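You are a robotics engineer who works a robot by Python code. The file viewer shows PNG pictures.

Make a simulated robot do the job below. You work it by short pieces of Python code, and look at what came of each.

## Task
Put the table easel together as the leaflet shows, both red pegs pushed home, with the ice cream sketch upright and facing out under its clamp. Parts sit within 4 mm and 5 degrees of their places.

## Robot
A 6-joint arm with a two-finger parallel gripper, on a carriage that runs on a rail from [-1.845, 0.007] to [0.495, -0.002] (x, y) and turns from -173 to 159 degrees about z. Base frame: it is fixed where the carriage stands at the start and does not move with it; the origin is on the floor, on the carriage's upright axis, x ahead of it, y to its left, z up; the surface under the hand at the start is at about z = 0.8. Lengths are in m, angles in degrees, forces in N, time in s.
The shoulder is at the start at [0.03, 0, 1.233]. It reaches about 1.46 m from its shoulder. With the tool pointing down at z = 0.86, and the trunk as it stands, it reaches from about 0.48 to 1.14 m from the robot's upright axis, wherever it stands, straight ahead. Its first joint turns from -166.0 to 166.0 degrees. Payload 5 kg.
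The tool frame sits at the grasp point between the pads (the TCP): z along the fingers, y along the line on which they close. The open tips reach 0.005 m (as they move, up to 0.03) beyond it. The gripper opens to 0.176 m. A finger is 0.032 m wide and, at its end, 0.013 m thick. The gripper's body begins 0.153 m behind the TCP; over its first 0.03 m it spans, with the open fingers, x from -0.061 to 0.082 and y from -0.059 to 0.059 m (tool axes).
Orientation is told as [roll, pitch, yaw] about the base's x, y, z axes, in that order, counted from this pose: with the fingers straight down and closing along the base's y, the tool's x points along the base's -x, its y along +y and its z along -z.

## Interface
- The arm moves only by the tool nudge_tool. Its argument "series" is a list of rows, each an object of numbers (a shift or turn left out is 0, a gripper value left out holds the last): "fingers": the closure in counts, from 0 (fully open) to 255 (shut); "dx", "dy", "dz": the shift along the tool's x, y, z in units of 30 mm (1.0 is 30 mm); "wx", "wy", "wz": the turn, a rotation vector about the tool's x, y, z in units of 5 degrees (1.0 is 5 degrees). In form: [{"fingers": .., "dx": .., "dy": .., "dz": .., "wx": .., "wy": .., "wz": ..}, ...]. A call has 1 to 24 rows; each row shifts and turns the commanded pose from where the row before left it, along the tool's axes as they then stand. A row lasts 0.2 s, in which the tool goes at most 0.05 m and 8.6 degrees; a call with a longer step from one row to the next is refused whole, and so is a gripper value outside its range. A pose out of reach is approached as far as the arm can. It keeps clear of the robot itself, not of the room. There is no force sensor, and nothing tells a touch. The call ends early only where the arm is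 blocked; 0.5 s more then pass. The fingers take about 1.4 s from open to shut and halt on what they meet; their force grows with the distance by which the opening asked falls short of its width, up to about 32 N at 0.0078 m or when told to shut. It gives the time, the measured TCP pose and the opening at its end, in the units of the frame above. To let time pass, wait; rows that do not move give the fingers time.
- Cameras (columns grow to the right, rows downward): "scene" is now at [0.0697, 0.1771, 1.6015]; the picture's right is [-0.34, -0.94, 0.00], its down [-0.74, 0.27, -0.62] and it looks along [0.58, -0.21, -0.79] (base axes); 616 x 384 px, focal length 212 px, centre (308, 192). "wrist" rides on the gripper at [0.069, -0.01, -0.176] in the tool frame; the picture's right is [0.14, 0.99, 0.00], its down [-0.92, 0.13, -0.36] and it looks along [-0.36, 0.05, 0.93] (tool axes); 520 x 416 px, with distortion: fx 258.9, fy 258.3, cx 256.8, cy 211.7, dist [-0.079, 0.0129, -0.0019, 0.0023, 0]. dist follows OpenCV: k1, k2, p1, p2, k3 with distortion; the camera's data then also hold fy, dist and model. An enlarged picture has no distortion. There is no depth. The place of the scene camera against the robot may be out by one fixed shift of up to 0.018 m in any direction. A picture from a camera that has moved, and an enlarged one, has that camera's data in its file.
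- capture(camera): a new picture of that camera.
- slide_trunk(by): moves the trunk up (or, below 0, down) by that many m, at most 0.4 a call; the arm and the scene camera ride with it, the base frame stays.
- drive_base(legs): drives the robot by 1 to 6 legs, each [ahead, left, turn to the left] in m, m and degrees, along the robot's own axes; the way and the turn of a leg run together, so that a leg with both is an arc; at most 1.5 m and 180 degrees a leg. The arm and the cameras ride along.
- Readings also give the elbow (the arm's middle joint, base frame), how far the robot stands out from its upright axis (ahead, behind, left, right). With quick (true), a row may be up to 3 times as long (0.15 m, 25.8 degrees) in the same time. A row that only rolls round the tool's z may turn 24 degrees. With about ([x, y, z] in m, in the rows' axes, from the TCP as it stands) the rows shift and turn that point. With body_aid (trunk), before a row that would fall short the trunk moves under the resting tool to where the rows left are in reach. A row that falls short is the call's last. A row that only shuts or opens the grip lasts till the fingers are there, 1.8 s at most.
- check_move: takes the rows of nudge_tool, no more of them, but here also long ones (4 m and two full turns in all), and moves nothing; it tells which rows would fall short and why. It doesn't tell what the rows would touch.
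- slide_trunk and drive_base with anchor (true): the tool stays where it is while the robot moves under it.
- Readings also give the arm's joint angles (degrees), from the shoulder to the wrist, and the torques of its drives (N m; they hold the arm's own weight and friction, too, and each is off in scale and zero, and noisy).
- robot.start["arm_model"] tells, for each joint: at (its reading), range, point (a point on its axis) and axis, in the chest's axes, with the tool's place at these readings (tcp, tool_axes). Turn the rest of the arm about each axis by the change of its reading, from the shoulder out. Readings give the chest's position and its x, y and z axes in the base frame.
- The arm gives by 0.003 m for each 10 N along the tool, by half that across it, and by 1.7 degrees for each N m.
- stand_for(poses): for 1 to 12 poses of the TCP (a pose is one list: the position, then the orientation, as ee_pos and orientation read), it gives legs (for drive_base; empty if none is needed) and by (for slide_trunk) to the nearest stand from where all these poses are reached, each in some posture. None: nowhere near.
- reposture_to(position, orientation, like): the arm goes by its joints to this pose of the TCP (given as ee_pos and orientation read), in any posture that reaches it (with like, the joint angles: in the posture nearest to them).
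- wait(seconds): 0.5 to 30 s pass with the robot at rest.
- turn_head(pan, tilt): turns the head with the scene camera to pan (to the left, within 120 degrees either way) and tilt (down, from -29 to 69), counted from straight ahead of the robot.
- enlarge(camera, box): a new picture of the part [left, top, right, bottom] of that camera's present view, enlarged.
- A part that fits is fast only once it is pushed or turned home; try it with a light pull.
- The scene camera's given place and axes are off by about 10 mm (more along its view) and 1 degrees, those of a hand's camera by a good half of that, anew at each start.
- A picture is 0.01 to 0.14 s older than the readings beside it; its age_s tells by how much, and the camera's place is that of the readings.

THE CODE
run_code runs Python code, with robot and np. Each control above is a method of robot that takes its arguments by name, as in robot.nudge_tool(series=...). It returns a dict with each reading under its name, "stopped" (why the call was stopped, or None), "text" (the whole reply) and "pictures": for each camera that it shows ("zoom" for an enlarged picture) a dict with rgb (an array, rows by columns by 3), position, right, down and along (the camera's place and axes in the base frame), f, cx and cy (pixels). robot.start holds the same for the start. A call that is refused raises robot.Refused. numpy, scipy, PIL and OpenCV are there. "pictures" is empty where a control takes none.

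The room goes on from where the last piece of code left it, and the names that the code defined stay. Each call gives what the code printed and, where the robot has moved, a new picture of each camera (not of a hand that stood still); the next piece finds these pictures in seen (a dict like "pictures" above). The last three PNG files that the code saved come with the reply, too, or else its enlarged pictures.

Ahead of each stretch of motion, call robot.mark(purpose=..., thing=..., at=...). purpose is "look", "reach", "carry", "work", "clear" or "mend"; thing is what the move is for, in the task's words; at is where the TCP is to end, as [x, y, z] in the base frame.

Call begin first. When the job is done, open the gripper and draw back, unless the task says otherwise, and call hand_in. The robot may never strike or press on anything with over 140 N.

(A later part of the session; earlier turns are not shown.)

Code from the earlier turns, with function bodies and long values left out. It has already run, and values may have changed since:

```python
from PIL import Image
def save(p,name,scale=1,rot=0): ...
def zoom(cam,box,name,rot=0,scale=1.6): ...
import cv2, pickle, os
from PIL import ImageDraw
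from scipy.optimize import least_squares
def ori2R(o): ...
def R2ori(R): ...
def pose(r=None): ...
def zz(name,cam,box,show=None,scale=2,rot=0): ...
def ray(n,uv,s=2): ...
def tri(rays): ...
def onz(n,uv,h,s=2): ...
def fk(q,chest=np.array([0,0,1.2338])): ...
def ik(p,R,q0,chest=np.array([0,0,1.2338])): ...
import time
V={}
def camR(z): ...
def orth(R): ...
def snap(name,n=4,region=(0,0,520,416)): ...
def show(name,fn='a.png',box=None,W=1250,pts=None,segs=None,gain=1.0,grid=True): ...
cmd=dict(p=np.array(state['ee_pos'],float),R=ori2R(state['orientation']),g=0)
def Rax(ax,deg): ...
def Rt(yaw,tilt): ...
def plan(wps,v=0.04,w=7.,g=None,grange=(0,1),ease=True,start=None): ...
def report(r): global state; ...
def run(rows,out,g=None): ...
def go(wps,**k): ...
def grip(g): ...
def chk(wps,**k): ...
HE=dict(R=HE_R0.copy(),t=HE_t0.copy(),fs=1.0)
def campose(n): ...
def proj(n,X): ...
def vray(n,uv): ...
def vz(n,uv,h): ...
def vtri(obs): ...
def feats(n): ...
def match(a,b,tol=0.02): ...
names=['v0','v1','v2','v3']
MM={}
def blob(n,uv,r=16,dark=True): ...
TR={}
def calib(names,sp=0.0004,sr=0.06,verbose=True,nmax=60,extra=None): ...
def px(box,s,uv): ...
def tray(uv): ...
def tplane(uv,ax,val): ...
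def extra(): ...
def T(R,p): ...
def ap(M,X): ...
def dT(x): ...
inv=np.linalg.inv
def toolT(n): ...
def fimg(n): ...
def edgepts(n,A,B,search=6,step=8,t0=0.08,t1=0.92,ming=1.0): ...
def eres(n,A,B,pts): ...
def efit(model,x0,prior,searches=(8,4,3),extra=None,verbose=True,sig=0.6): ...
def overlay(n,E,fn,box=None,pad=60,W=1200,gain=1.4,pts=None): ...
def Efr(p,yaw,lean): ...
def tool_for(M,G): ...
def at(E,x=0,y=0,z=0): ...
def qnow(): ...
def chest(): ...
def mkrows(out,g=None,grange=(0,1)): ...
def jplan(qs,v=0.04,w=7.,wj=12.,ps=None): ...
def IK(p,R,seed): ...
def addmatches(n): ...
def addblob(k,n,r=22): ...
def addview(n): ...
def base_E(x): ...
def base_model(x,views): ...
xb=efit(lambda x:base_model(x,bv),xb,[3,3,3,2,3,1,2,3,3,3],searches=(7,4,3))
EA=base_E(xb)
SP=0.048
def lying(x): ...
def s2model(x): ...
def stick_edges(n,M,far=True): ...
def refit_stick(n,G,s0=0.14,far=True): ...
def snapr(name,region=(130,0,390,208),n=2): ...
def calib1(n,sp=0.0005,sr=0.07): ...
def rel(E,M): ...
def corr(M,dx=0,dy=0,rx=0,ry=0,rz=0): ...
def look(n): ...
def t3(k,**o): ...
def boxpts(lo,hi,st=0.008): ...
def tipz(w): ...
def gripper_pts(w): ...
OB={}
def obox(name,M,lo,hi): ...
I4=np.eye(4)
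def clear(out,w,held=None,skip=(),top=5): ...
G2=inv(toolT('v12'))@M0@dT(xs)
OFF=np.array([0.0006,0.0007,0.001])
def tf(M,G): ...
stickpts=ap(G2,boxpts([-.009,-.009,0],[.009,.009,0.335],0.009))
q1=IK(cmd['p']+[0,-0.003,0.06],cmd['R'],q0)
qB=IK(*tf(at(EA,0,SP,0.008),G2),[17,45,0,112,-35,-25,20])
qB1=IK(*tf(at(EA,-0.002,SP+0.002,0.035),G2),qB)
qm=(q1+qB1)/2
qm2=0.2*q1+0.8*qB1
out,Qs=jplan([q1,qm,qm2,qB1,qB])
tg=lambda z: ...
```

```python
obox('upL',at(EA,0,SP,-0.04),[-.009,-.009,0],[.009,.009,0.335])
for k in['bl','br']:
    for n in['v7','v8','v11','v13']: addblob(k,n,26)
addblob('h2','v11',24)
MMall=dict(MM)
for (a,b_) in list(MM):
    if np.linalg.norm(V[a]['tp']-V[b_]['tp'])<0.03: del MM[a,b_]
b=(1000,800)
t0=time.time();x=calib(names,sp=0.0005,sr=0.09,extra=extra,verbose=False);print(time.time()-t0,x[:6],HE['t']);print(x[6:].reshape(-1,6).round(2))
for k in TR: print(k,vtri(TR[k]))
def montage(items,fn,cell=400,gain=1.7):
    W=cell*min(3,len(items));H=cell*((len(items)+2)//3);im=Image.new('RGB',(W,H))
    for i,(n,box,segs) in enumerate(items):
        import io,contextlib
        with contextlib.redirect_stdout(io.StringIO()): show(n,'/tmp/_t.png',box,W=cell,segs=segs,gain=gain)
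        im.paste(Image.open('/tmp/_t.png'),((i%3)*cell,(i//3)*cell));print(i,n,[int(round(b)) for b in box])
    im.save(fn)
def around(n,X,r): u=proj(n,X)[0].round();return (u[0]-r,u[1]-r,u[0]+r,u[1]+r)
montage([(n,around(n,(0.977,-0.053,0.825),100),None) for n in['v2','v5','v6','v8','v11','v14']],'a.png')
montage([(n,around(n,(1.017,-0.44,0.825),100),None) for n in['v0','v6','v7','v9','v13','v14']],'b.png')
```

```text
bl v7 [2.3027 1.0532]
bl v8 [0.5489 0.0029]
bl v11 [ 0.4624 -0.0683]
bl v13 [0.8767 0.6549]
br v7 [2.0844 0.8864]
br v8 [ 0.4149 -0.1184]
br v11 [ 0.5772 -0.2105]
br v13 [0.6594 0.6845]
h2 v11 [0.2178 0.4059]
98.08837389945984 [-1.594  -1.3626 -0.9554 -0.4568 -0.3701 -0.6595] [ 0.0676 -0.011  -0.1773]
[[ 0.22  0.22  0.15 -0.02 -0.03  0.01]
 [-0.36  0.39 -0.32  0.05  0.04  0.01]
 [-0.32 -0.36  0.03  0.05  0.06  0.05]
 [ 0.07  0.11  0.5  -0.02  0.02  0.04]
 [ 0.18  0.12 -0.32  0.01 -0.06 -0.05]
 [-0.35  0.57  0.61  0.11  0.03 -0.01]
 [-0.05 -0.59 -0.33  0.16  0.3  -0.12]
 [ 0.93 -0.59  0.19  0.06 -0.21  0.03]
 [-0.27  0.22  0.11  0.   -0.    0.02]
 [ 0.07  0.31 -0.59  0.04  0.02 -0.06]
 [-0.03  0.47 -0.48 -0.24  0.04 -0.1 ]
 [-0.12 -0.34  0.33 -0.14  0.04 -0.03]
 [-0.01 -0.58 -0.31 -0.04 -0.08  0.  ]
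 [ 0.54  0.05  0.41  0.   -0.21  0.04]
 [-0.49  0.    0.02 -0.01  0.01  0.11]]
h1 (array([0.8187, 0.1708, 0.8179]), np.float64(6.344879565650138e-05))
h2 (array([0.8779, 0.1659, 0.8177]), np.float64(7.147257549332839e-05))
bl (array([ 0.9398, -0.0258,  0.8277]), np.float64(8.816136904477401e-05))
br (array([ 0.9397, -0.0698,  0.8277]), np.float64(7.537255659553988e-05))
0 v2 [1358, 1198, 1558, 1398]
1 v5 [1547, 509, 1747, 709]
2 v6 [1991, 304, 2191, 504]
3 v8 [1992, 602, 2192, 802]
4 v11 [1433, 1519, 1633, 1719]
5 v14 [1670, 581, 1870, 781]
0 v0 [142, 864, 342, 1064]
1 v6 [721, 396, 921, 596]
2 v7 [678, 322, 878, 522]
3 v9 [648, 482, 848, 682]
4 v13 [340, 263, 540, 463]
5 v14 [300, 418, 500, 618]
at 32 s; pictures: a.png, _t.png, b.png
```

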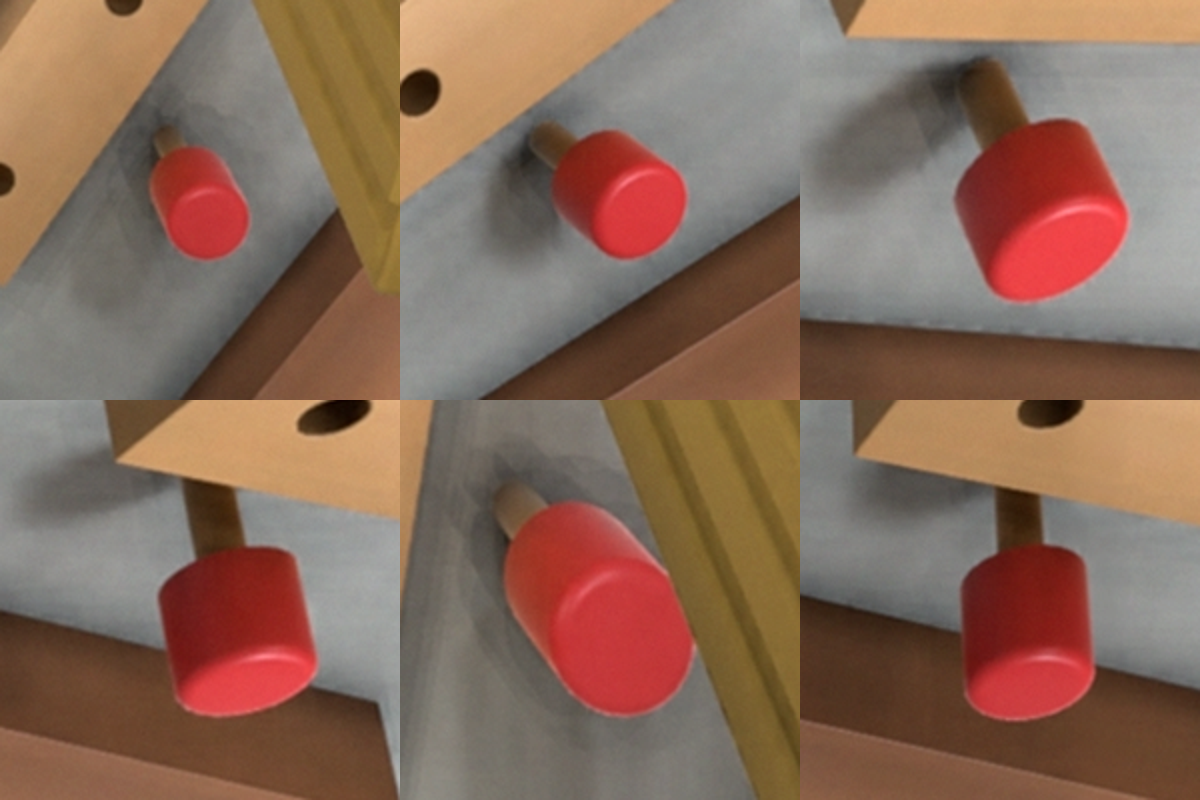

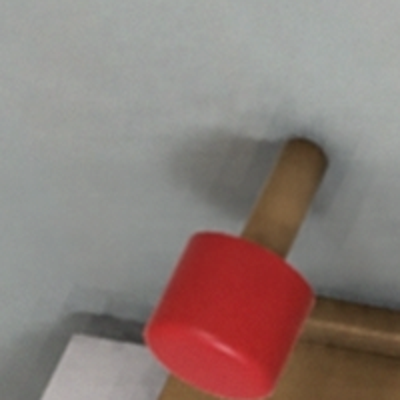

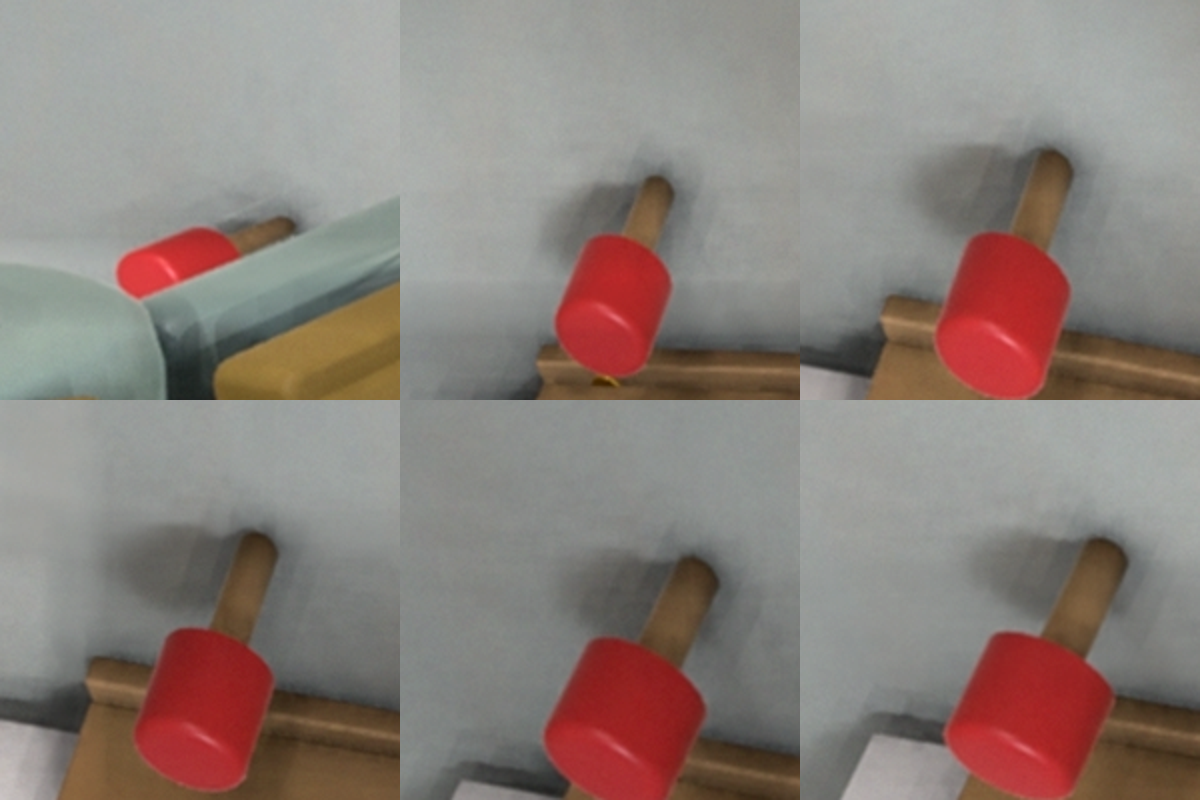

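```python
def montage(items,fn,cell=400,gain=1.7):
    W=cell*min(3,len(items));H=cell*((len(items)+2)//3);im=Image.new('RGB',(W,H))
    for i,(n,box,segs) in enumerate(items):
        box=[int(round(b)) for b in box];s=cell/(box[2]-box[0])
        c=Image.fromarray((V[n]['img'].astype(np.float32)*gain).clip(0,255).astype('uint8')).crop(box).resize((cell,cell),Image.BICUBIC);d=ImageDraw.Draw(c)
        for a,b in (segs if segs is not None else []): d.line([(a[0]-box[0])*s-.5,(a[1]-box[1])*s-.5,(b[0]-box[0])*s-.5,(b[1]-box[1])*s-.5],fill=(255,255,0))
        im.paste(c,((i%3)*cell,(i//3)*cell));print(i,n,box)
    im.save(fn)
TH=np.linspace(0,2*np.pi,36,endpoint=False);DD=np.c_[np.cos(TH),np.sin(TH)]
def redsupport(n,uv,r=110):
    x,y=int(uv[0]),int(uv[1]);x0,y0=max(0,x-r),max(0,y-r);p=V[n]['img'][y0:y+r,x0:x+r].astype(np.float32)
    p=cv2.resize(p,None,fx=3,fy=3,interpolation=cv2.INTER_CUBIC);p=cv2.GaussianBlur(p,(0,0),1.5)
    red=(p[...,0]-p[...,1]-1.2*(p[...,1]-p[...,2]).clip(0))/(p[...,0]+5)
    m=(red>0.36).astype('uint8');m=cv2.morphologyEx(m,cv2.MORPH_OPEN,np.ones((5,5),np.uint8))
    nn,lab,st,ce=cv2.connectedComponentsWithStats(m);i=1+st[1:,4].argmax()
    c=cv2.findContours((lab==i).astype('uint8'),cv2.RETR_EXTERNAL,cv2.CHAIN_APPROX_NONE)[0][0][:,0]
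    c=(c+0.5)/3+[x0,y0];return (c@DD.T).max(0)
def ring(r,z,k=48): t=np.linspace(0,2*np.pi,k,endpoint=False);return np.c_[r*np.cos(t),r*np.sin(t),np.full(k,z)]
def headpts(r,z0,z1,f=0.002): return np.concatenate([ring(r-0.0005,z0),ring(r,z0+0.0005),ring(r,z1-f),ring(r-0.3*f,z1-0.3*f),ring(r-f,z1)])
def cyl_edges(n,M,r,z0,z1):
    C=ap(inv(M),campose(n)[0])[0];a=np.arctan2(C[1],C[0]);da=np.arccos(r/np.hypot(C[0],C[1]))
    return [(n,*ap(M,[(r*np.cos(a+s*da),r*np.sin(a+s*da),z0),(r*np.cos(a+s*da),r*np.sin(a+s*da),z1)])) for s in(-1,1)]
pv={0:['v1','v2','v5','v6','v8','v9','v13','v14'],1:['v6','v7','v8','v9','v13','v14']}
g0=[(0.977,-0.053,0.835),(1.017,-0.44,0.835)]
sup={(i,n):redsupport(n,proj(n,g0[i])[0]) for i in pv for n in pv[i]}
def pegM(x,i): return T(np.eye(3),[x[2*i]*1e-3,x[2*i+1]*1e-3,0.8])
def pex(x): return np.concatenate([((proj(n,ap(pegM(x,i),headpts(*(x[4:7]*1e-3))))@DD.T).max(0)-s)/2 for (i,n),s in sup.items()])
s=least_squares(pex,[977,-53,1017,-440,9,25,45]);print(s.x,np.std(s.fun)*2)
pm=lambda x:sum([cyl_edges(n,pegM(x,i),x[7]*1e-3,0.004,0.015) for i,n in[(0,'v6'),(1,'v7'),(1,'v9'),(1,'v13'),(1,'v14')]],[])
xp=efit(pm,np.r_[s.x,3],[1]*8,searches=(4,3),extra=pex)
def hull(n,X): u=proj(n,X);h=cv2.convexHull(u.astype(np.float32))[:,0];return [(h[i],h[(i+1)%len(h)]) for i in range(len(h))]
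montage([(n,around(n,np.r_[xp[2*i:2*i+2]*1e-3,0.825],90),hull(n,ap(pegM(xp,i),headpts(*(xp[4:7]*1e-3))))+hull(n,ap(pegM(xp,i),np.r_[ring(xp[7]*1e-3,0),ring(xp[7]*1e-3,xp[5]*1e-3)]))) for i,n in[(0,'v5'),(0,'v6'),(0,'v14'),(1,'v6'),(1,'v9'),(1,'v14')]],'a.png')
bv=dict(v0='Rrw',v1='Llvub',v2='Llvub',v6='LRfrvw',v7='Lfr',v8='Lfrv',v9='Lfrvw',v13='fl',v14='flv')
xb=efit(lambda x:base_model(x,bv),xb,[3,3,3,2,3,1,2,3,3,3],searches=(5,3));EA=base_E(xb)
```

```text
[ 974.0202  -51.4762 1032.4046 -441.5388    7.7491   23.5577   42.4267] 0.49472758967360336
x [ 974.02  -51.47 1032.42 -441.5     7.75   23.56   42.43    2.75] 
sd [0.08 0.07 0.12 0.08 0.04 0.13 0.12 0.03]
res [('v6', -0.1), ('v6', -0.3), ('v7', -0.0), ('v7', -0.3), ('v9', -0.2), ('v9', -0.0), ('v13', 0.0), ('v13', 0.0), ('v14', -0.4), ('v14', -0.3)]
0 v5 [1558, 509, 1738, 689]
1 v6 [2014, 304, 2194, 484]
2 v14 [1692, 585, 1872, 765]
3 v6 [744, 444, 924, 624]
4 v9 [667, 527, 847, 707]
5 v14 [335, 467, 515, 647]
x [ 923.13 -240.41  862.83    2.39   11.76    9.18   48.05   74.9    21.9    21.77] 
sd [0.04 0.02 0.05 0.02 0.09 0.02 0.03 0.03 0.05 0.09]
res [('v0', 0.0), ('v0', -0.1), ('v0', 0.2), ('v0', 0.2), ('v0', -0.2), ('v0', 0.1), ('v1', -0.0), ('v1', 0.0), ('v1', 0.3), ('v1', -0.0), ('v1', -0.1), ('v1', 0.1), ('v1', 0.1), ('v1', -0.2), ('v2', -0.2), ('v2', 0.1), ('v2', 0.3), ('v2', -0.1), ('v2', -0.1), ('v2', 0.2), ('v2', -0.4), ('v2', -0.1), ('v6', 0.2), ('v6', -0.9), ('v6', 0.0), ('v6', 0.0), ('v6', 0.1), ('v6', -0.7), ('v6', 0.0), ('v6', 0.2), ('v6', -0.1), ('v6', -0.1), ('v6', 0.5), ('v6', 0.3), ('v7', 0.5), ('v7', -0.9), ('v7', 0.2), ('v7', 0.1), ('v7', -0.2), ('v7', 0.2), ('v8', 0.6), ('v8', -0.8), ('v8', 0.2), ('v8', -0.0), ('v8', -0.4), ('v8', 0.8), ('v8', -0.3), ('v9', 0.2), ('v9', 0.0), ('v9', 0.8), ('v9',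 -0.8), ('v9', -1.0), ('v9', 1.6), ('v9', -1.0), ('v9', -1.0), ('v13', 0.3), ('v13', -0.1), ('v14', 2.1), ('v14', -0.6), ('v14', -0.8)]
at 32 s; pictures: a.png
```

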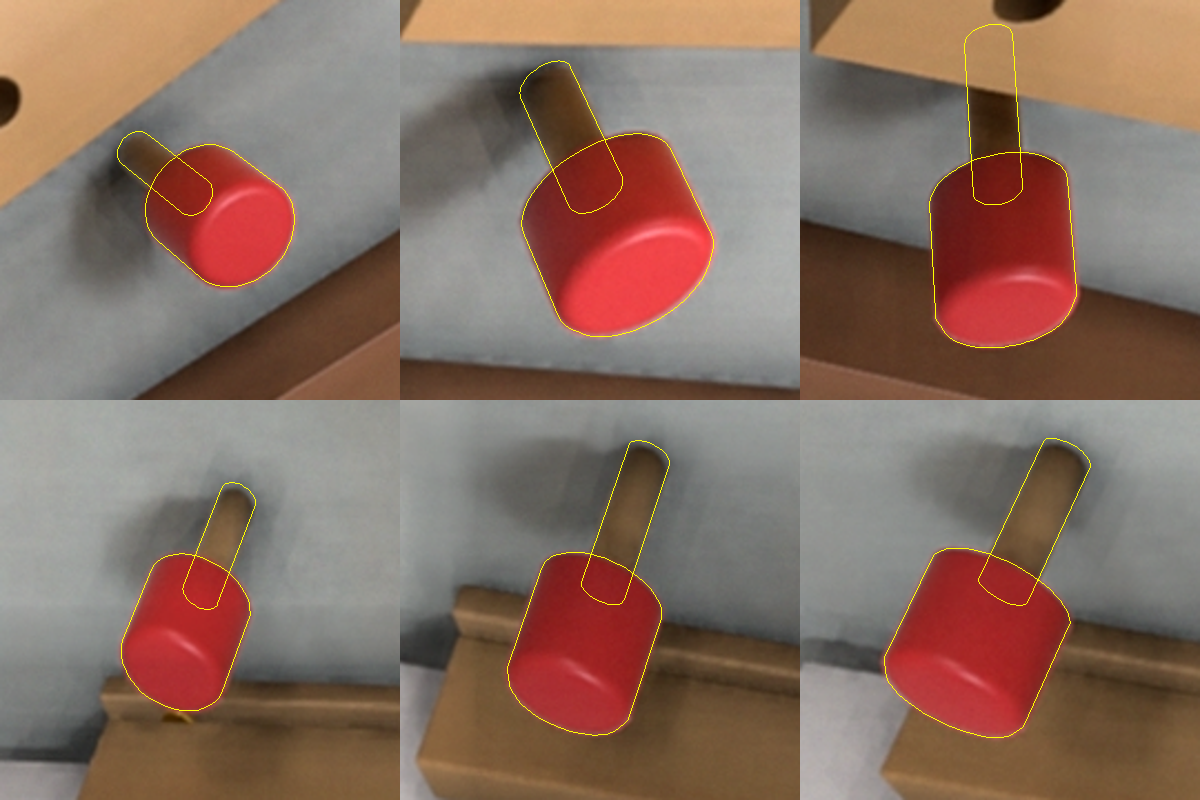

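```python
OFF=np.array([0.0008,0.0010,0.0003])
obox('upR',at(EA,0,-SP,-0.04),[-.009,-.009,0],[.009,.009,0.335]);obox('upL',at(EA,0,SP,-0.04),[-.009,-.009,0],[.009,.009,0.335]);obox('block',EA,[-0.022,-0.075,-0.05],[0.022,0.075,0])
obox('peg1',pegM(xp,0),[-.008,-.008,0],[.008,.008,0.0425]);obox('peg2',pegM(xp,1),[-.008,-.008,0],[.008,.008,0.0425])
obox('table',I4,[0.782,-0.85,0.77],[1.25,0.257,0.80])
# leaflet and sketch from the matched features
LP=np.array([vtri({a:m[0],b_:m[1]})[0] for (a,b_),ms in MM.items() if (a,b_) in[('v0','v6'),('v1','v6')] for m in ms]);LP=LP[(LP[:,0]>1.05)&(LP[:,1]>-0.14)&(LP[:,2]>0.81)]
A=np.c_[np.ones(len(LP)),LP[:,1],LP[:,2]-0.8];co=least_squares(lambda c:A@c-LP[:,0],[1.06,0,0.3],loss='cauchy',f_scale=0.001).x;print('leaflet x=',co)
obox('leaflet',Efr([co[0],0,0.8],np.degrees(-co[1]),np.degrees(np.arctan(co[2]))),[0,-0.16,0],[0.05,0.25,0.32])
Rv=Rt(0,0)
pgp=np.r_[xp[:2]*1e-3,0.8565]
pre=pgp+[0,0,0.05]
c0=dict(cmd);cmd['p'],cmd['R']=tg(-0.0405)
q0=qnow()
qb1=IK(*tf(at(EA,-0.03,SP,-0.032),G2),q0);qb=IK(*tf(at(EA,-0.06,SP+0.003,-0.024),G2),q0);qp=IK(pre-OFF,Rv,[3,55,0,85,0,40,-3]);print(qb,qp)
qm=IK([0.89,-0.10,0.955],Rt(0,-24),[6,45,0,105,-10,5,0]);print(qm)
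qm=(qb+qp)/2;qm[0]-=3.5;qm[1]-=5;qm[3]+=2.5
out,Qs=jplan([qb1,qb,qm,qp])
for (p,R),q in zip(out,Qs): print(p,q.round(0))
clear(out[2:],0.035);clear([(pgp,Rv)],0.035)
cmd.update(c0)
```

```text
leaflet x= [1.0666 0.0186 0.5769]
[ 19.222   43.9229   0.     124.8341 -26.6726 -37.8694   6.6391] [ 3.1965 58.419   0.     75.921   0.0003 45.6658 -3.1967]
[  7.8788  44.6487   0.     109.8525  61.9609   3.625  -69.1188]
[ 0.9016 -0.1946  0.9759] [ 18.  47.   0. 120. -27. -36.   8.]
[ 0.8692 -0.1934  0.9922] [ 19.  44.   0. 124. -27. -38.   7.]
[ 0.8836 -0.185   0.9855] [ 17.  44.   0. 121. -24. -30.   5.]
[ 0.9102 -0.1699  0.9765] [ 13.  45.   0. 115. -21. -19.   4.]
[ 0.9327 -0.1507  0.9731] [ 10.  45.   0. 110. -17.  -8.   3.]
[ 0.9512 -0.1315  0.9745] [  8.  46.   0. 104. -14.   3.   2.]
[ 0.9654 -0.1161  0.9721] [  6.  48.   0.  97. -10.  14.   1.]
[ 0.9729 -0.0959  0.9587] [ 5. 50.  0. 91. -7. 24. -1.]
[ 0.9754 -0.0759  0.9395] [ 4. 53.  0. 85. -4. 33. -2.]
[ 0.9745 -0.059   0.9175] [ 3. 57.  0. 79. -1. 41. -3.]
[ 0.9732 -0.0525  0.9062] [ 3. 58.  0. 76.  0. 46. -3.]
clearance mm [('upL', -8.5, 1), ('peg1', 35.5, 8), ('holder', 48.1, 8), ('top', 55.3, 8), ('shelf', 62.2, 8)]
clearance mm [('holder', 4.0, 0), ('peg1', 9.5, 0), ('top', 18.1, 0), ('table', 27.3, 0), ('shelf', 40.5, 0)]
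at 32 s; pictures: none, as the robot has not moved
```

```python
def qat(p,wr,seed):
    def f(x):
        q=np.array([x[0],x[1],0,x[2],*wr]);return (fk(q,chest())[0]-np.array(p))*100
    s=least_squares(f,np.array(seed)[[0,1,3]]);return np.array([s.x[0],s.x[1],0,s.x[2],*wr])
def mix(qa,qb,t,p): q=qa+(qb-qa)*t;return qat(p,q[4:],q)
c0=dict(cmd);cmd['p'],cmd['R']=tg(-0.0405)
qs=[qb1,qb,mix(qb,qp,0.22,(0.868,-0.13,0.985)),mix(qb,qp,0.6,(0.925,-0.068,0.955)),qp]
out,Qs=jplan(qs)
for (p,R),q in zip(out,Qs): print(p,q.round(0))
clear(out[2:],0.035);clear(out[3:],0.035)
cmd.update(c0)
```

```text
[ 0.9015 -0.1946  0.9759] [ 18.  47.   0. 120. -27. -36.   8.]
[ 0.8678 -0.1931  0.9897] [ 19.  45.   0. 124. -27. -38.   7.]
[ 0.8673 -0.1698  0.9984] [ 16.  43.   0. 124. -25. -32.   6.]
[ 0.868  -0.1379  0.9884] [ 13.  42.   0. 121. -22. -22.   5.]
[ 0.8744 -0.1125  0.9768] [  9.  42.   0. 117. -19. -12.   4.]
[ 0.8959 -0.0854  0.9658] [  6.  44.   0. 111. -15.  -2.   2.]
[ 0.9196 -0.0681  0.957 ] [  4.  46.   0. 104. -12.   9.   1.]
[ 0.9367 -0.0698  0.9484] [ 3. 49.  0. 97. -8. 20. -0.]
[ 0.952  -0.0668  0.9341] [ 3. 52.  0. 89. -5. 30. -1.]
[ 0.9663 -0.0584  0.916 ] [ 3. 56.  0. 80. -2. 41. -3.]
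[ 0.9732 -0.0525  0.9062] [ 3. 58.  0. 76.  0. 46. -3.]
clearance mm [('peg1', 35.5, 8), ('upL', 36.8, 0), ('holder', 48.1, 8), ('top', 55.3, 8), ('shelf', 62.2, 8)]
clearance mm [('peg1', 35.5, 7), ('upL', 37.4, 0), ('holder', 48.1, 7), ('top', 55.3, 7), ('shelf', 62.2, 7)]
at 32 s; pictures: none, as the robot has not moved
```

```python
robot.mark(purpose='clear',thing='second upright',at=list(fk(qb)[0]))
rows,out=plan([tg(-0.0405)]);rows.append(dict(fingers=204));out.append(out[-1]);r=run(rows,out)
out,Qs=jplan(qs,w=6,wj=10,v=0.035)
robot.mark(purpose='reach',thing='first red peg',at=list(pgp))
r=run(mkrows(out),out)
look('v15')
u=proj('v15',ap(pegM(xp,0),(0,0,0.035)))[0]
print(((proj('v15',ap(pegM(xp,0),headpts(*(xp[4:7]*1e-3))))@DD.T).max(0)-redsupport('v15',u)).round(1))
show('v15','a.png',(700,500,1900,1400),segs=hull('v15',ap(pegM(xp,0),headpts(*(xp[4:7]*1e-3)))),gain=1.4)
print(ap(inv(toolT('v15'))@pegM(xp,0),(0,0,0.033)))
```

```text
t 32.5 stopped None pos [ 0.9168 -0.194   0.9684] ori [0.3, -48.1, 2.4] grip 0.0351
  err mm [-0.8653 -0.3646  0.9045] deg [ 0.19 -0.25  0.08] q [17.8, 47.9, 0.0, 117.8, -27.2, -34.9, 9.0] tq [-3.36, -87.03, -2.97, -10.99, 0.77, -1.21, 0.18] chest [0.0002, 0.0001, 1.2338]
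t 35.4 stopped None pos [ 0.9721 -0.0513  0.9049] ori [-0.1, 0.2, -0.2] grip 0.0351
  err mm [-1.5168  1.2741 -1.1   ] deg [-0.1  0.2 -0.2] q [3.1, 58.5, 0.0, 75.7, 0.0, 46.1, -2.9] tq [-3.96, -104.27, -2.62, -19.32, 0.57, 0.71, 0.02] chest [0.0001, -0.0, 1.2338]
v15 corr [ 1.35  0.72 -0.49  0.06  0.08 -0.07] sd [0.08 0.08 0.1  0.02 0.03 0.02] vs cmd mm [-0.31  2.15 -1.26] deg [-0.08  0.34 -0.21]
[-0.6 -0.7 -1.1 -0.8 -0.3 -0.2 -0.3 -0.3 -0.5 -0.1 -0.3 -0.  -0.1 -0.3 -0.5 -0.5 -0.6 -0.4 -0.2  0.2  3.   4.2  3.5  2.7  2.6  2.4  1.6  1.8  1.6  1.7  1.3
  1.2  1.8  1.3  1.2  0.1]
a.png v15 box [700, 500, 1900, 1400] scale 1.0417
[[-0.0011 -0.0009  0.0717]]
at 35 s; pictures: scene, wrist, a.png
```

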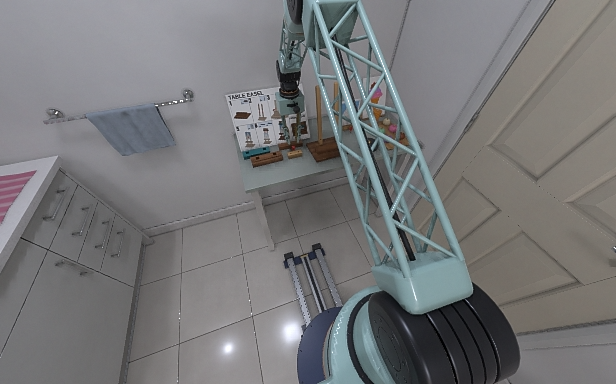

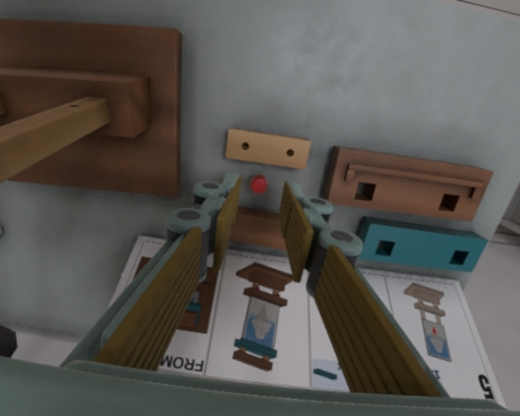

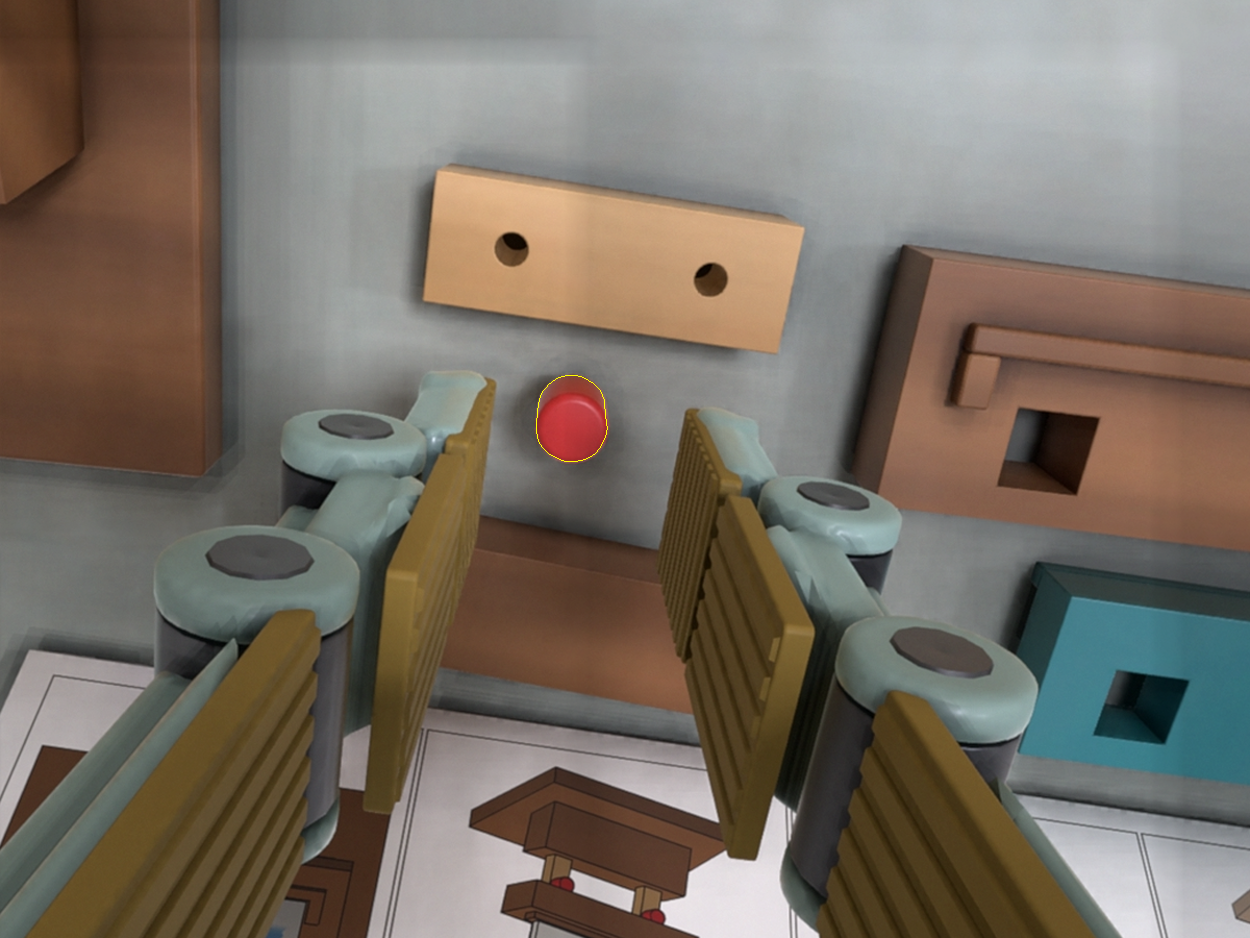

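```python
def offs(n):
    global OFF,ROFF
    OFF=V[n]['tp2']-cmd['p'];ROFF=V[n]['tR2']@cmd['R'].T
offs('v15')
Rp=Rt(0,-14)
def peg_grasp(i,R): return np.r_[xp[2*i:2*i+2]*1e-3,0.8292]+R[:,2]*np.array([1,1,0])*0.0066-R[:,2]*0.0297
pgp=peg_grasp(0,Rp);print(pgp)
rows,out=plan([(pgp+[0,0,0.02]-OFF,Rp),(pgp-OFF,Rp)],v=0.015,w=5,g=214)
clear([(p+OFF,R) for p,R in out],0.028)
r=run(rows,out)
look('v16')
u=proj('v16',ap(pegM(xp,0),(0,0,0.035)))[0]
def peghull(n,M): return hull(n,ap(M,headpts(*(xp[4:7]*1e-3))))+hull(n,ap(M,np.r_[ring(xp[7]*1e-3,0),ring(xp[7]*1e-3,xp[5]*1e-3)]))
show('v16','a.png',(1000,750,1550,1200),W=1100,segs=peghull('v16',pegM(xp,0)),gain=1.4)
print(ap(inv(toolT('v16'))@pegM(xp,0),(0,0,0.033)))
```

```text
[ 0.9684 -0.0515  0.858 ]
clearance mm [('holder', 5.1, 5), ('peg1', 6.0, 4), ('top', 18.9, 5), ('table', 25.6, 5), ('shelf', 40.6, 5)]
t 37.2 stopped None pos [ 0.9674 -0.0539  0.8598] ori [0.1, -14.2, -0.1] grip 0.0278
  err mm [-1.3349 -0.2779  0.5212] deg [ 0.1  -0.2  -0.08] q [3.7, 56.4, 0.0, 90.8, 3.2, 18.7, -6.5] tq [-2.62, -100.13, -3.67, -15.42, 0.46, -0.05, 0.17] chest [0.0004, 0.0001, 1.2338]
v16 corr [-0.13  0.16  0.24 -0.   -0.03  0.01] sd [0.08 0.06 0.09 0.02 0.04 0.02] vs cmd mm [-0.92 -0.02  1.03] deg [ 0.09 -0.22 -0.06]
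a.png v16 box [1000, 750, 1550, 1200] scale 2.0
[[0.0007 0.0021 0.028 ]]
at 37 s; pictures: scene, wrist, a.png
```

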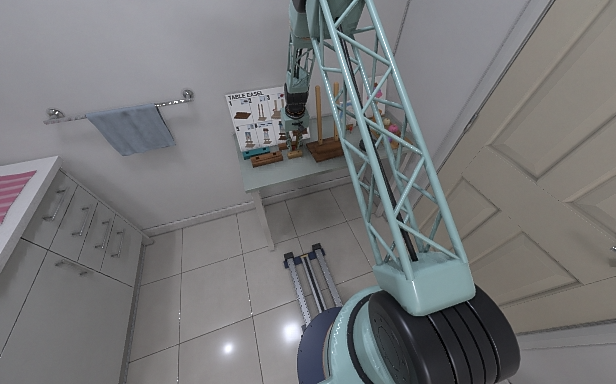

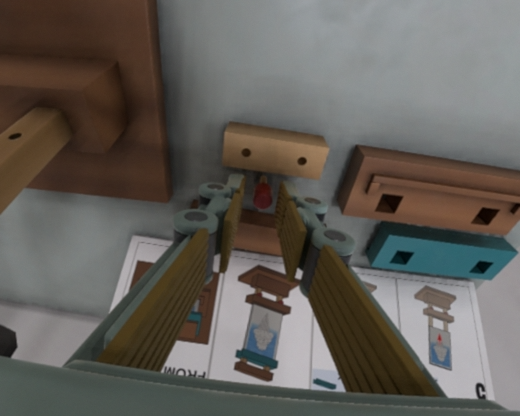

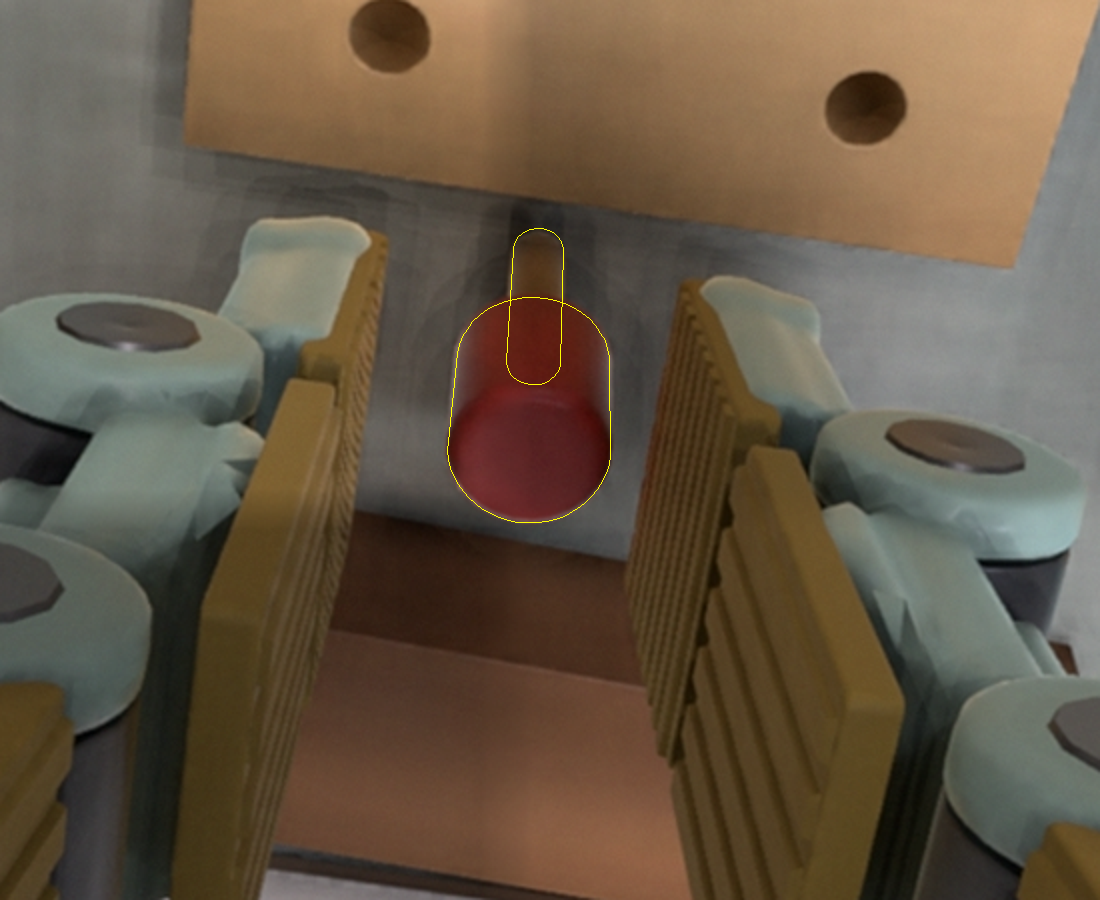

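```python
rows,out=plan([(cmd['p']+[0.0004,0.0019,-0.0022],Rp)]);rows+= [dict(),dict(fingers=255)];out+= [out[-1]]*2
r=run(rows,out)
look('v17')
show('v17','a.png',(1050,780,1500,1150),W=1100,segs=peghull('v17',pegM(xp,0)),gain=1.8)
print(ap(inv(toolT('v17'))@pegM(xp,0),(0,0,0.033)))
```

```text
t 38.5 stopped None pos [ 0.9689 -0.0511  0.8577] ori [0.1, -14.2, -0.1] grip 0.0159
  err mm [-0.2349  0.6221  0.6212] deg [ 0.1  -0.2  -0.08] q [3.5, 56.7, 0.0, 90.7, 3.0, 18.7, -6.1] tq [-2.51, -98.85, -3.52, -15.56, 0.52, -0.14, 0.1] chest [0.0003, 0.0001, 1.2338]
v17 corr [ 0.13 -0.41 -0.32 -0.02 -0.02 -0.07] sd [0.07 0.05 0.07 0.02 0.03 0.02] vs cmd mm [-0.2   0.77  0.85] deg [ 0.08 -0.07 -0.04]
a.png v17 box [1050, 780, 1500, 1150] scale 2.4444
[[ 0.0011 -0.0005  0.0254]]
at 39 s; pictures: scene, wrist, a.png
```

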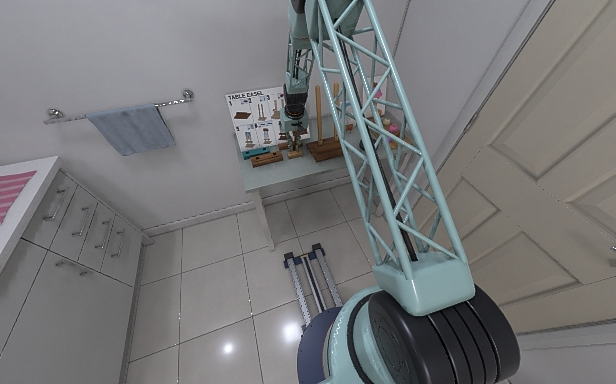

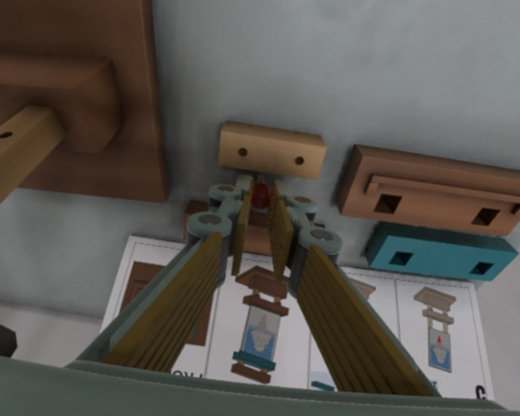

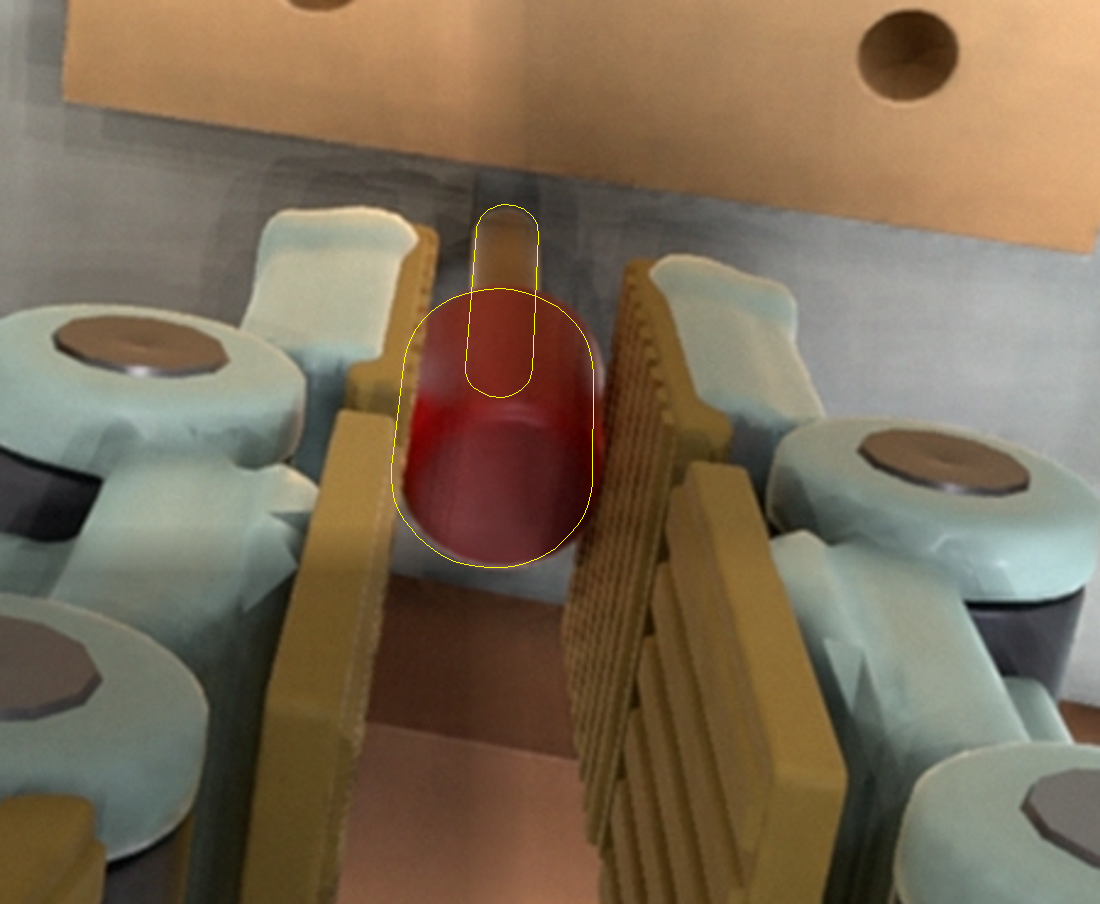

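```python
Gp=inv(toolT('v17'))@pegM(xp,0);Gp[1,3]+=0.0005;print(Gp)
def circ_edges(n,M,r,k=12,idx=None):
    R_=ap(M,ring(r/np.cos(np.pi/k)*0.5+r*0.5,0,k));return [(n,R_[i],R_[(i+1)%k]) for i in (idx if idx is not None else range(k))]
RH=T(Rax([0,1,0],-90),[0,0,0])
def holeM(s,x=(0,0,0)): return at(EA,-0.009+x[0]*1e-3,s*SP+x[1]*1e-3,0.030+x[2]*1e-3)@RH
xh={}
xh[1]=efit(lambda x:sum([circ_edges(n,holeM(1,x),x[3]*1e-3) for n in['v15','v16','v17','v14']],[]),[0,0,0,3.1],[1,1,1,1],searches=(4,3))
xh[-1]=efit(lambda x:sum([circ_edges(n,holeM(-1,x),x[3]*1e-3) for n in['v13','v14','v9']],[]),[0,0,0,3.1],[1,1,1,1],searches=(4,3))
OFF=np.array([0.0003,0.0008,0.0008])
def ptg(s,d,c=(0,0,0)): return tf(holeM(s,xh[s][:3]+c)@T(np.eye(3),[0,0,d]),Gp)
q0=qnow();qe=IK(*ptg(1,0.012),[20,50,0,120,-15,-95,0]);qe1=IK(*ptg(1,0.04),qe);qi=IK(*ptg(1,-0.024),qe);print(qe1,qe,qi,ptg(1,0.012)[0],R2ori(ptg(1,0.012)[1]))
q1=IK(cmd['p']+[-0.003,0,0.05],cmd['R'],q0)
qs=[q1,mix(q1,qe1,0.35,(0.885,-0.085,0.945)),mix(q1,qe1,0.75,(0.82,-0.16,0.935)),qe1,qe]
out,Qs=jplan(qs,w=7,wj=10)
for (p,R),q in zip(out,Qs): print(p,q.round(0))
pegpts=ap(Gp,np.r_[ring(0.003,0,8),ring(0.008,0.024,8)])
clear(out[1:],0.016,skip=['peg1']);clear(out[1:],0.016,held=pegpts,skip=['peg1']);clear([ptg(1,-0.0225)],0.016,skip=['peg1'])
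print(robot.check_move(series=mkrows(out))['text'])
```

```text
[[-0.97    0.001  -0.2431  0.0092]
 [ 0.0007  1.      0.0014 -0.0001]
 [ 0.2431  0.0011 -0.97    0.0574]
 [ 0.      0.      0.      1.    ]]
x [0.59 0.08 0.14 3.2 ] 
sd [0.02 0.03 0.04 0.02]
res [('v15', 0.1), ('v15', 0.0), ('v15', -0.1), ('v15', -0.1), ('v15', -0.6), ('v15', -0.2), ('v15', -0.1), ('v15', -0.1), ('v15', -0.2), ('v15', 0.0), ('v15', 0.3), ('v15', 0.2), None, None, None, None, ('v16', -1.5), ('v16', -0.7), ('v16', -0.4), None, None, ('v16', 0.4), ('v16', 1.4), ('v16', 0.3), None, None, None, None, ('v17', -1.9), None, None, None, None, ('v17', 0.5), ('v17', 2.7), None, ('v14', -0.6), ('v14', -0.2), ('v14', 0.4), ('v14', 0.9), ('v14', 1.1), ('v14', 1.0), ('v14', 0.7), ('v14', 0.2), ('v14', -0.4), ('v14', -0.7), ('v14', -1.0), ('v14', -0.9)]
x [ 1.37 -0.33  0.14  3.17] 
sd [0.11 0.04 0.07 0.02]
res [('v13', 0.1), ('v13', -0.1), ('v13', -0.3), ('v13', -0.6), ('v13', -0.4), ('v13', -0.2), ('v13', -0.0), ('v13', 0.1), ('v13', 0.1), ('v13', 0.3), ('v13', 0.4), ('v13', 0.3), ('v14', 0.4), ('v14', 0.5), ('v14', 0.5), ('v14', 0.0), ('v14', -0.2), ('v14', -0.2), ('v14', -0.4), ('v14', -0.5), ('v14', -0.5), ('v14', -0.2), ('v14', 0.2), ('v14', 0.4), ('v9', -2.1), ('v9', -1.4), ('v9', -0.2), ('v9', 1.0), ('v9', 2.0), ('v9', 2.4), ('v9', 2.4), ('v9', 1.7), ('v9', 0.6), ('v9', -0.6), ('v9', -1.5), ('v9', -2.1)]
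[  24.743    75.9677    0.      126.1677  -29.4734 -111.8453  -10.6389] [  23.3919   75.8813    0.      123.1497  -27.4946 -109.3431   -8.6115] [  21.8293   75.9542    0.      119.1403  -25.3105 -106.0208   -6.3436] [ 0.8493 -0.1961  0.9025] [ 178.5898  -87.6913 -176.1311]
[ 0.967  -0.0513  0.8769] [ 3. 55.  0. 91.  3. 20. -6.]
[ 0.965  -0.0531  0.9165] [ 4. 52.  0. 92.  2. 21. -6.]
[ 0.9454 -0.0666  0.9281] [ 4. 50.  0. 99. -0. 11. -6.]
[ 0.9251 -0.0758  0.9292] [  5.  48.   0. 106.  -3.   1.  -6.]
[ 0.9058 -0.0811  0.9318] [  6.  47.   0. 112.  -5.  -9.  -7.]
[ 0.8901 -0.0835  0.9383] [  6.  46.   0. 118.  -7. -19.  -7.]
[ 0.8834 -0.087   0.9484] [  8.  46.   0. 122. -10. -29.  -7.]
[ 0.8725 -0.0987  0.9497] [ 10.  47.   0. 125. -12. -39.  -8.]
[ 0.8559 -0.1154  0.9439] [ 12.  49.   0. 129. -14. -49.  -8.]
[ 0.8383 -0.1329  0.9366] [ 15.  52.   0. 132. -17. -59.  -9.]
[ 0.8246 -0.1486  0.9324] [ 18.  55.   0. 134. -19. -69.  -9.]
[ 0.82  -0.16   0.935] [ 20.  58.   0. 135. -22. -79.  -9.]
[ 0.8209 -0.1675  0.933 ] [ 22.  63.   0. 134. -24. -88. -10.]
[ 0.8184 -0.1755  0.9227] [ 23.  68.   0. 132. -26. -98. -10.]
[ 0.8138 -0.1856  0.9108] [  24.   73.    0.  130.  -28. -107.  -10.]
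[ 0.8303 -0.1983  0.9081] [  24.   76.    0.  125.  -29. -111.  -10.]
[ 0.8493 -0.1961  0.9025] [  23.   76.    0.  123.  -27. -109.   -9.]
clearance mm [('block', 28.6, 15), ('upL', 36.8, 15), ('holder', 54.7, 0), ('plate', 61.3, 15), ('top', 69.7, 0)]
clearance mm [('upL', 11.6, 15), ('block', 26.3, 15), ('holder', 32.6, 0), ('top', 48.0, 0), ('table', 58.6, 0)]
clearance mm [('upL', 2.3, 0), ('block', 13.1, 0), ('table', 45.3, 0), ('plate', 51.9, 0), ('upR', 61.5, 0)]
every row is in reach
at 39 s; pictures: scene, wrist
```

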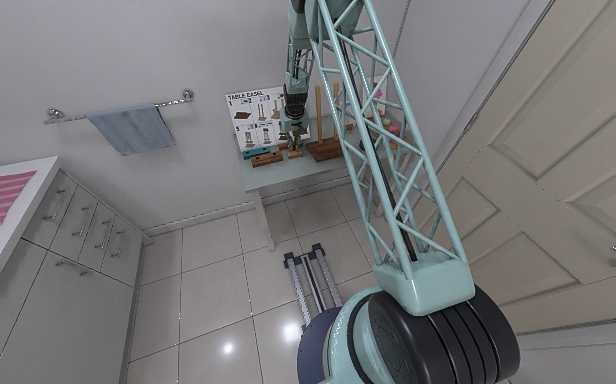

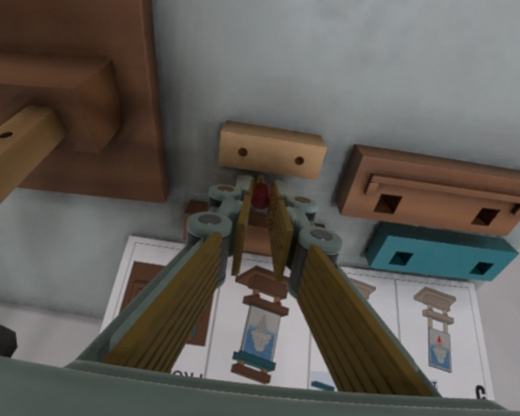

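```python
del OB['peg1']
robot.mark(purpose='carry',thing='first red peg',at=list(ptg(1,0.012)[0]))
r=run(mkrows(out),out)
look('v18');show('v18','a.png')
def hsegs(n,s): return [proj(n,[e[1],e[2]]) for e in circ_edges(n,holeM(s,xh[s]),0.0032,24)]
show('v18','b.png',(1100,650,1500,1100),W=900,segs=peghull('v18',toolT('v18')@Gp)+hsegs('v18',1),gain=1.5)
print(rel(holeM(1,xh[1]),toolT('v18')@Gp))
```

```text
t 42.5 stopped None pos [ 0.8487 -0.1968  0.9036] ori [-178.5, -87.6, -178.9] grip 0.0159
  err mm [-0.5988 -0.6588  1.0757] deg [-0.12 -0.1   0.14] q [23.4, 75.7, 0.0, 123.2, -27.6, -109.4, -8.7] tq [-2.42, -90.28, -3.98, 1.56, 0.06, -1.93, 0.2] chest [0.0003, 0.0001, 1.2339]
v18 corr [-0.79 -0.51  0.81 -0.02 -0.2   0.12] sd [0.05 0.1  0.18 0.02 0.04 0.02] vs cmd mm [-0.88 -0.24  2.46] deg [-0.16 -0.34  0.06]
a.png v18 box [0, 0, 2500, 2000] scale 0.5
b.png v18 box [1100, 650, 1500, 1100] scale 2.25
(array([ 1.71, -0.95, 13.56]), array([ 0.02, -0.34,  0.18]))
at 42 s; pictures: scene, wrist, a.png, b.png
```

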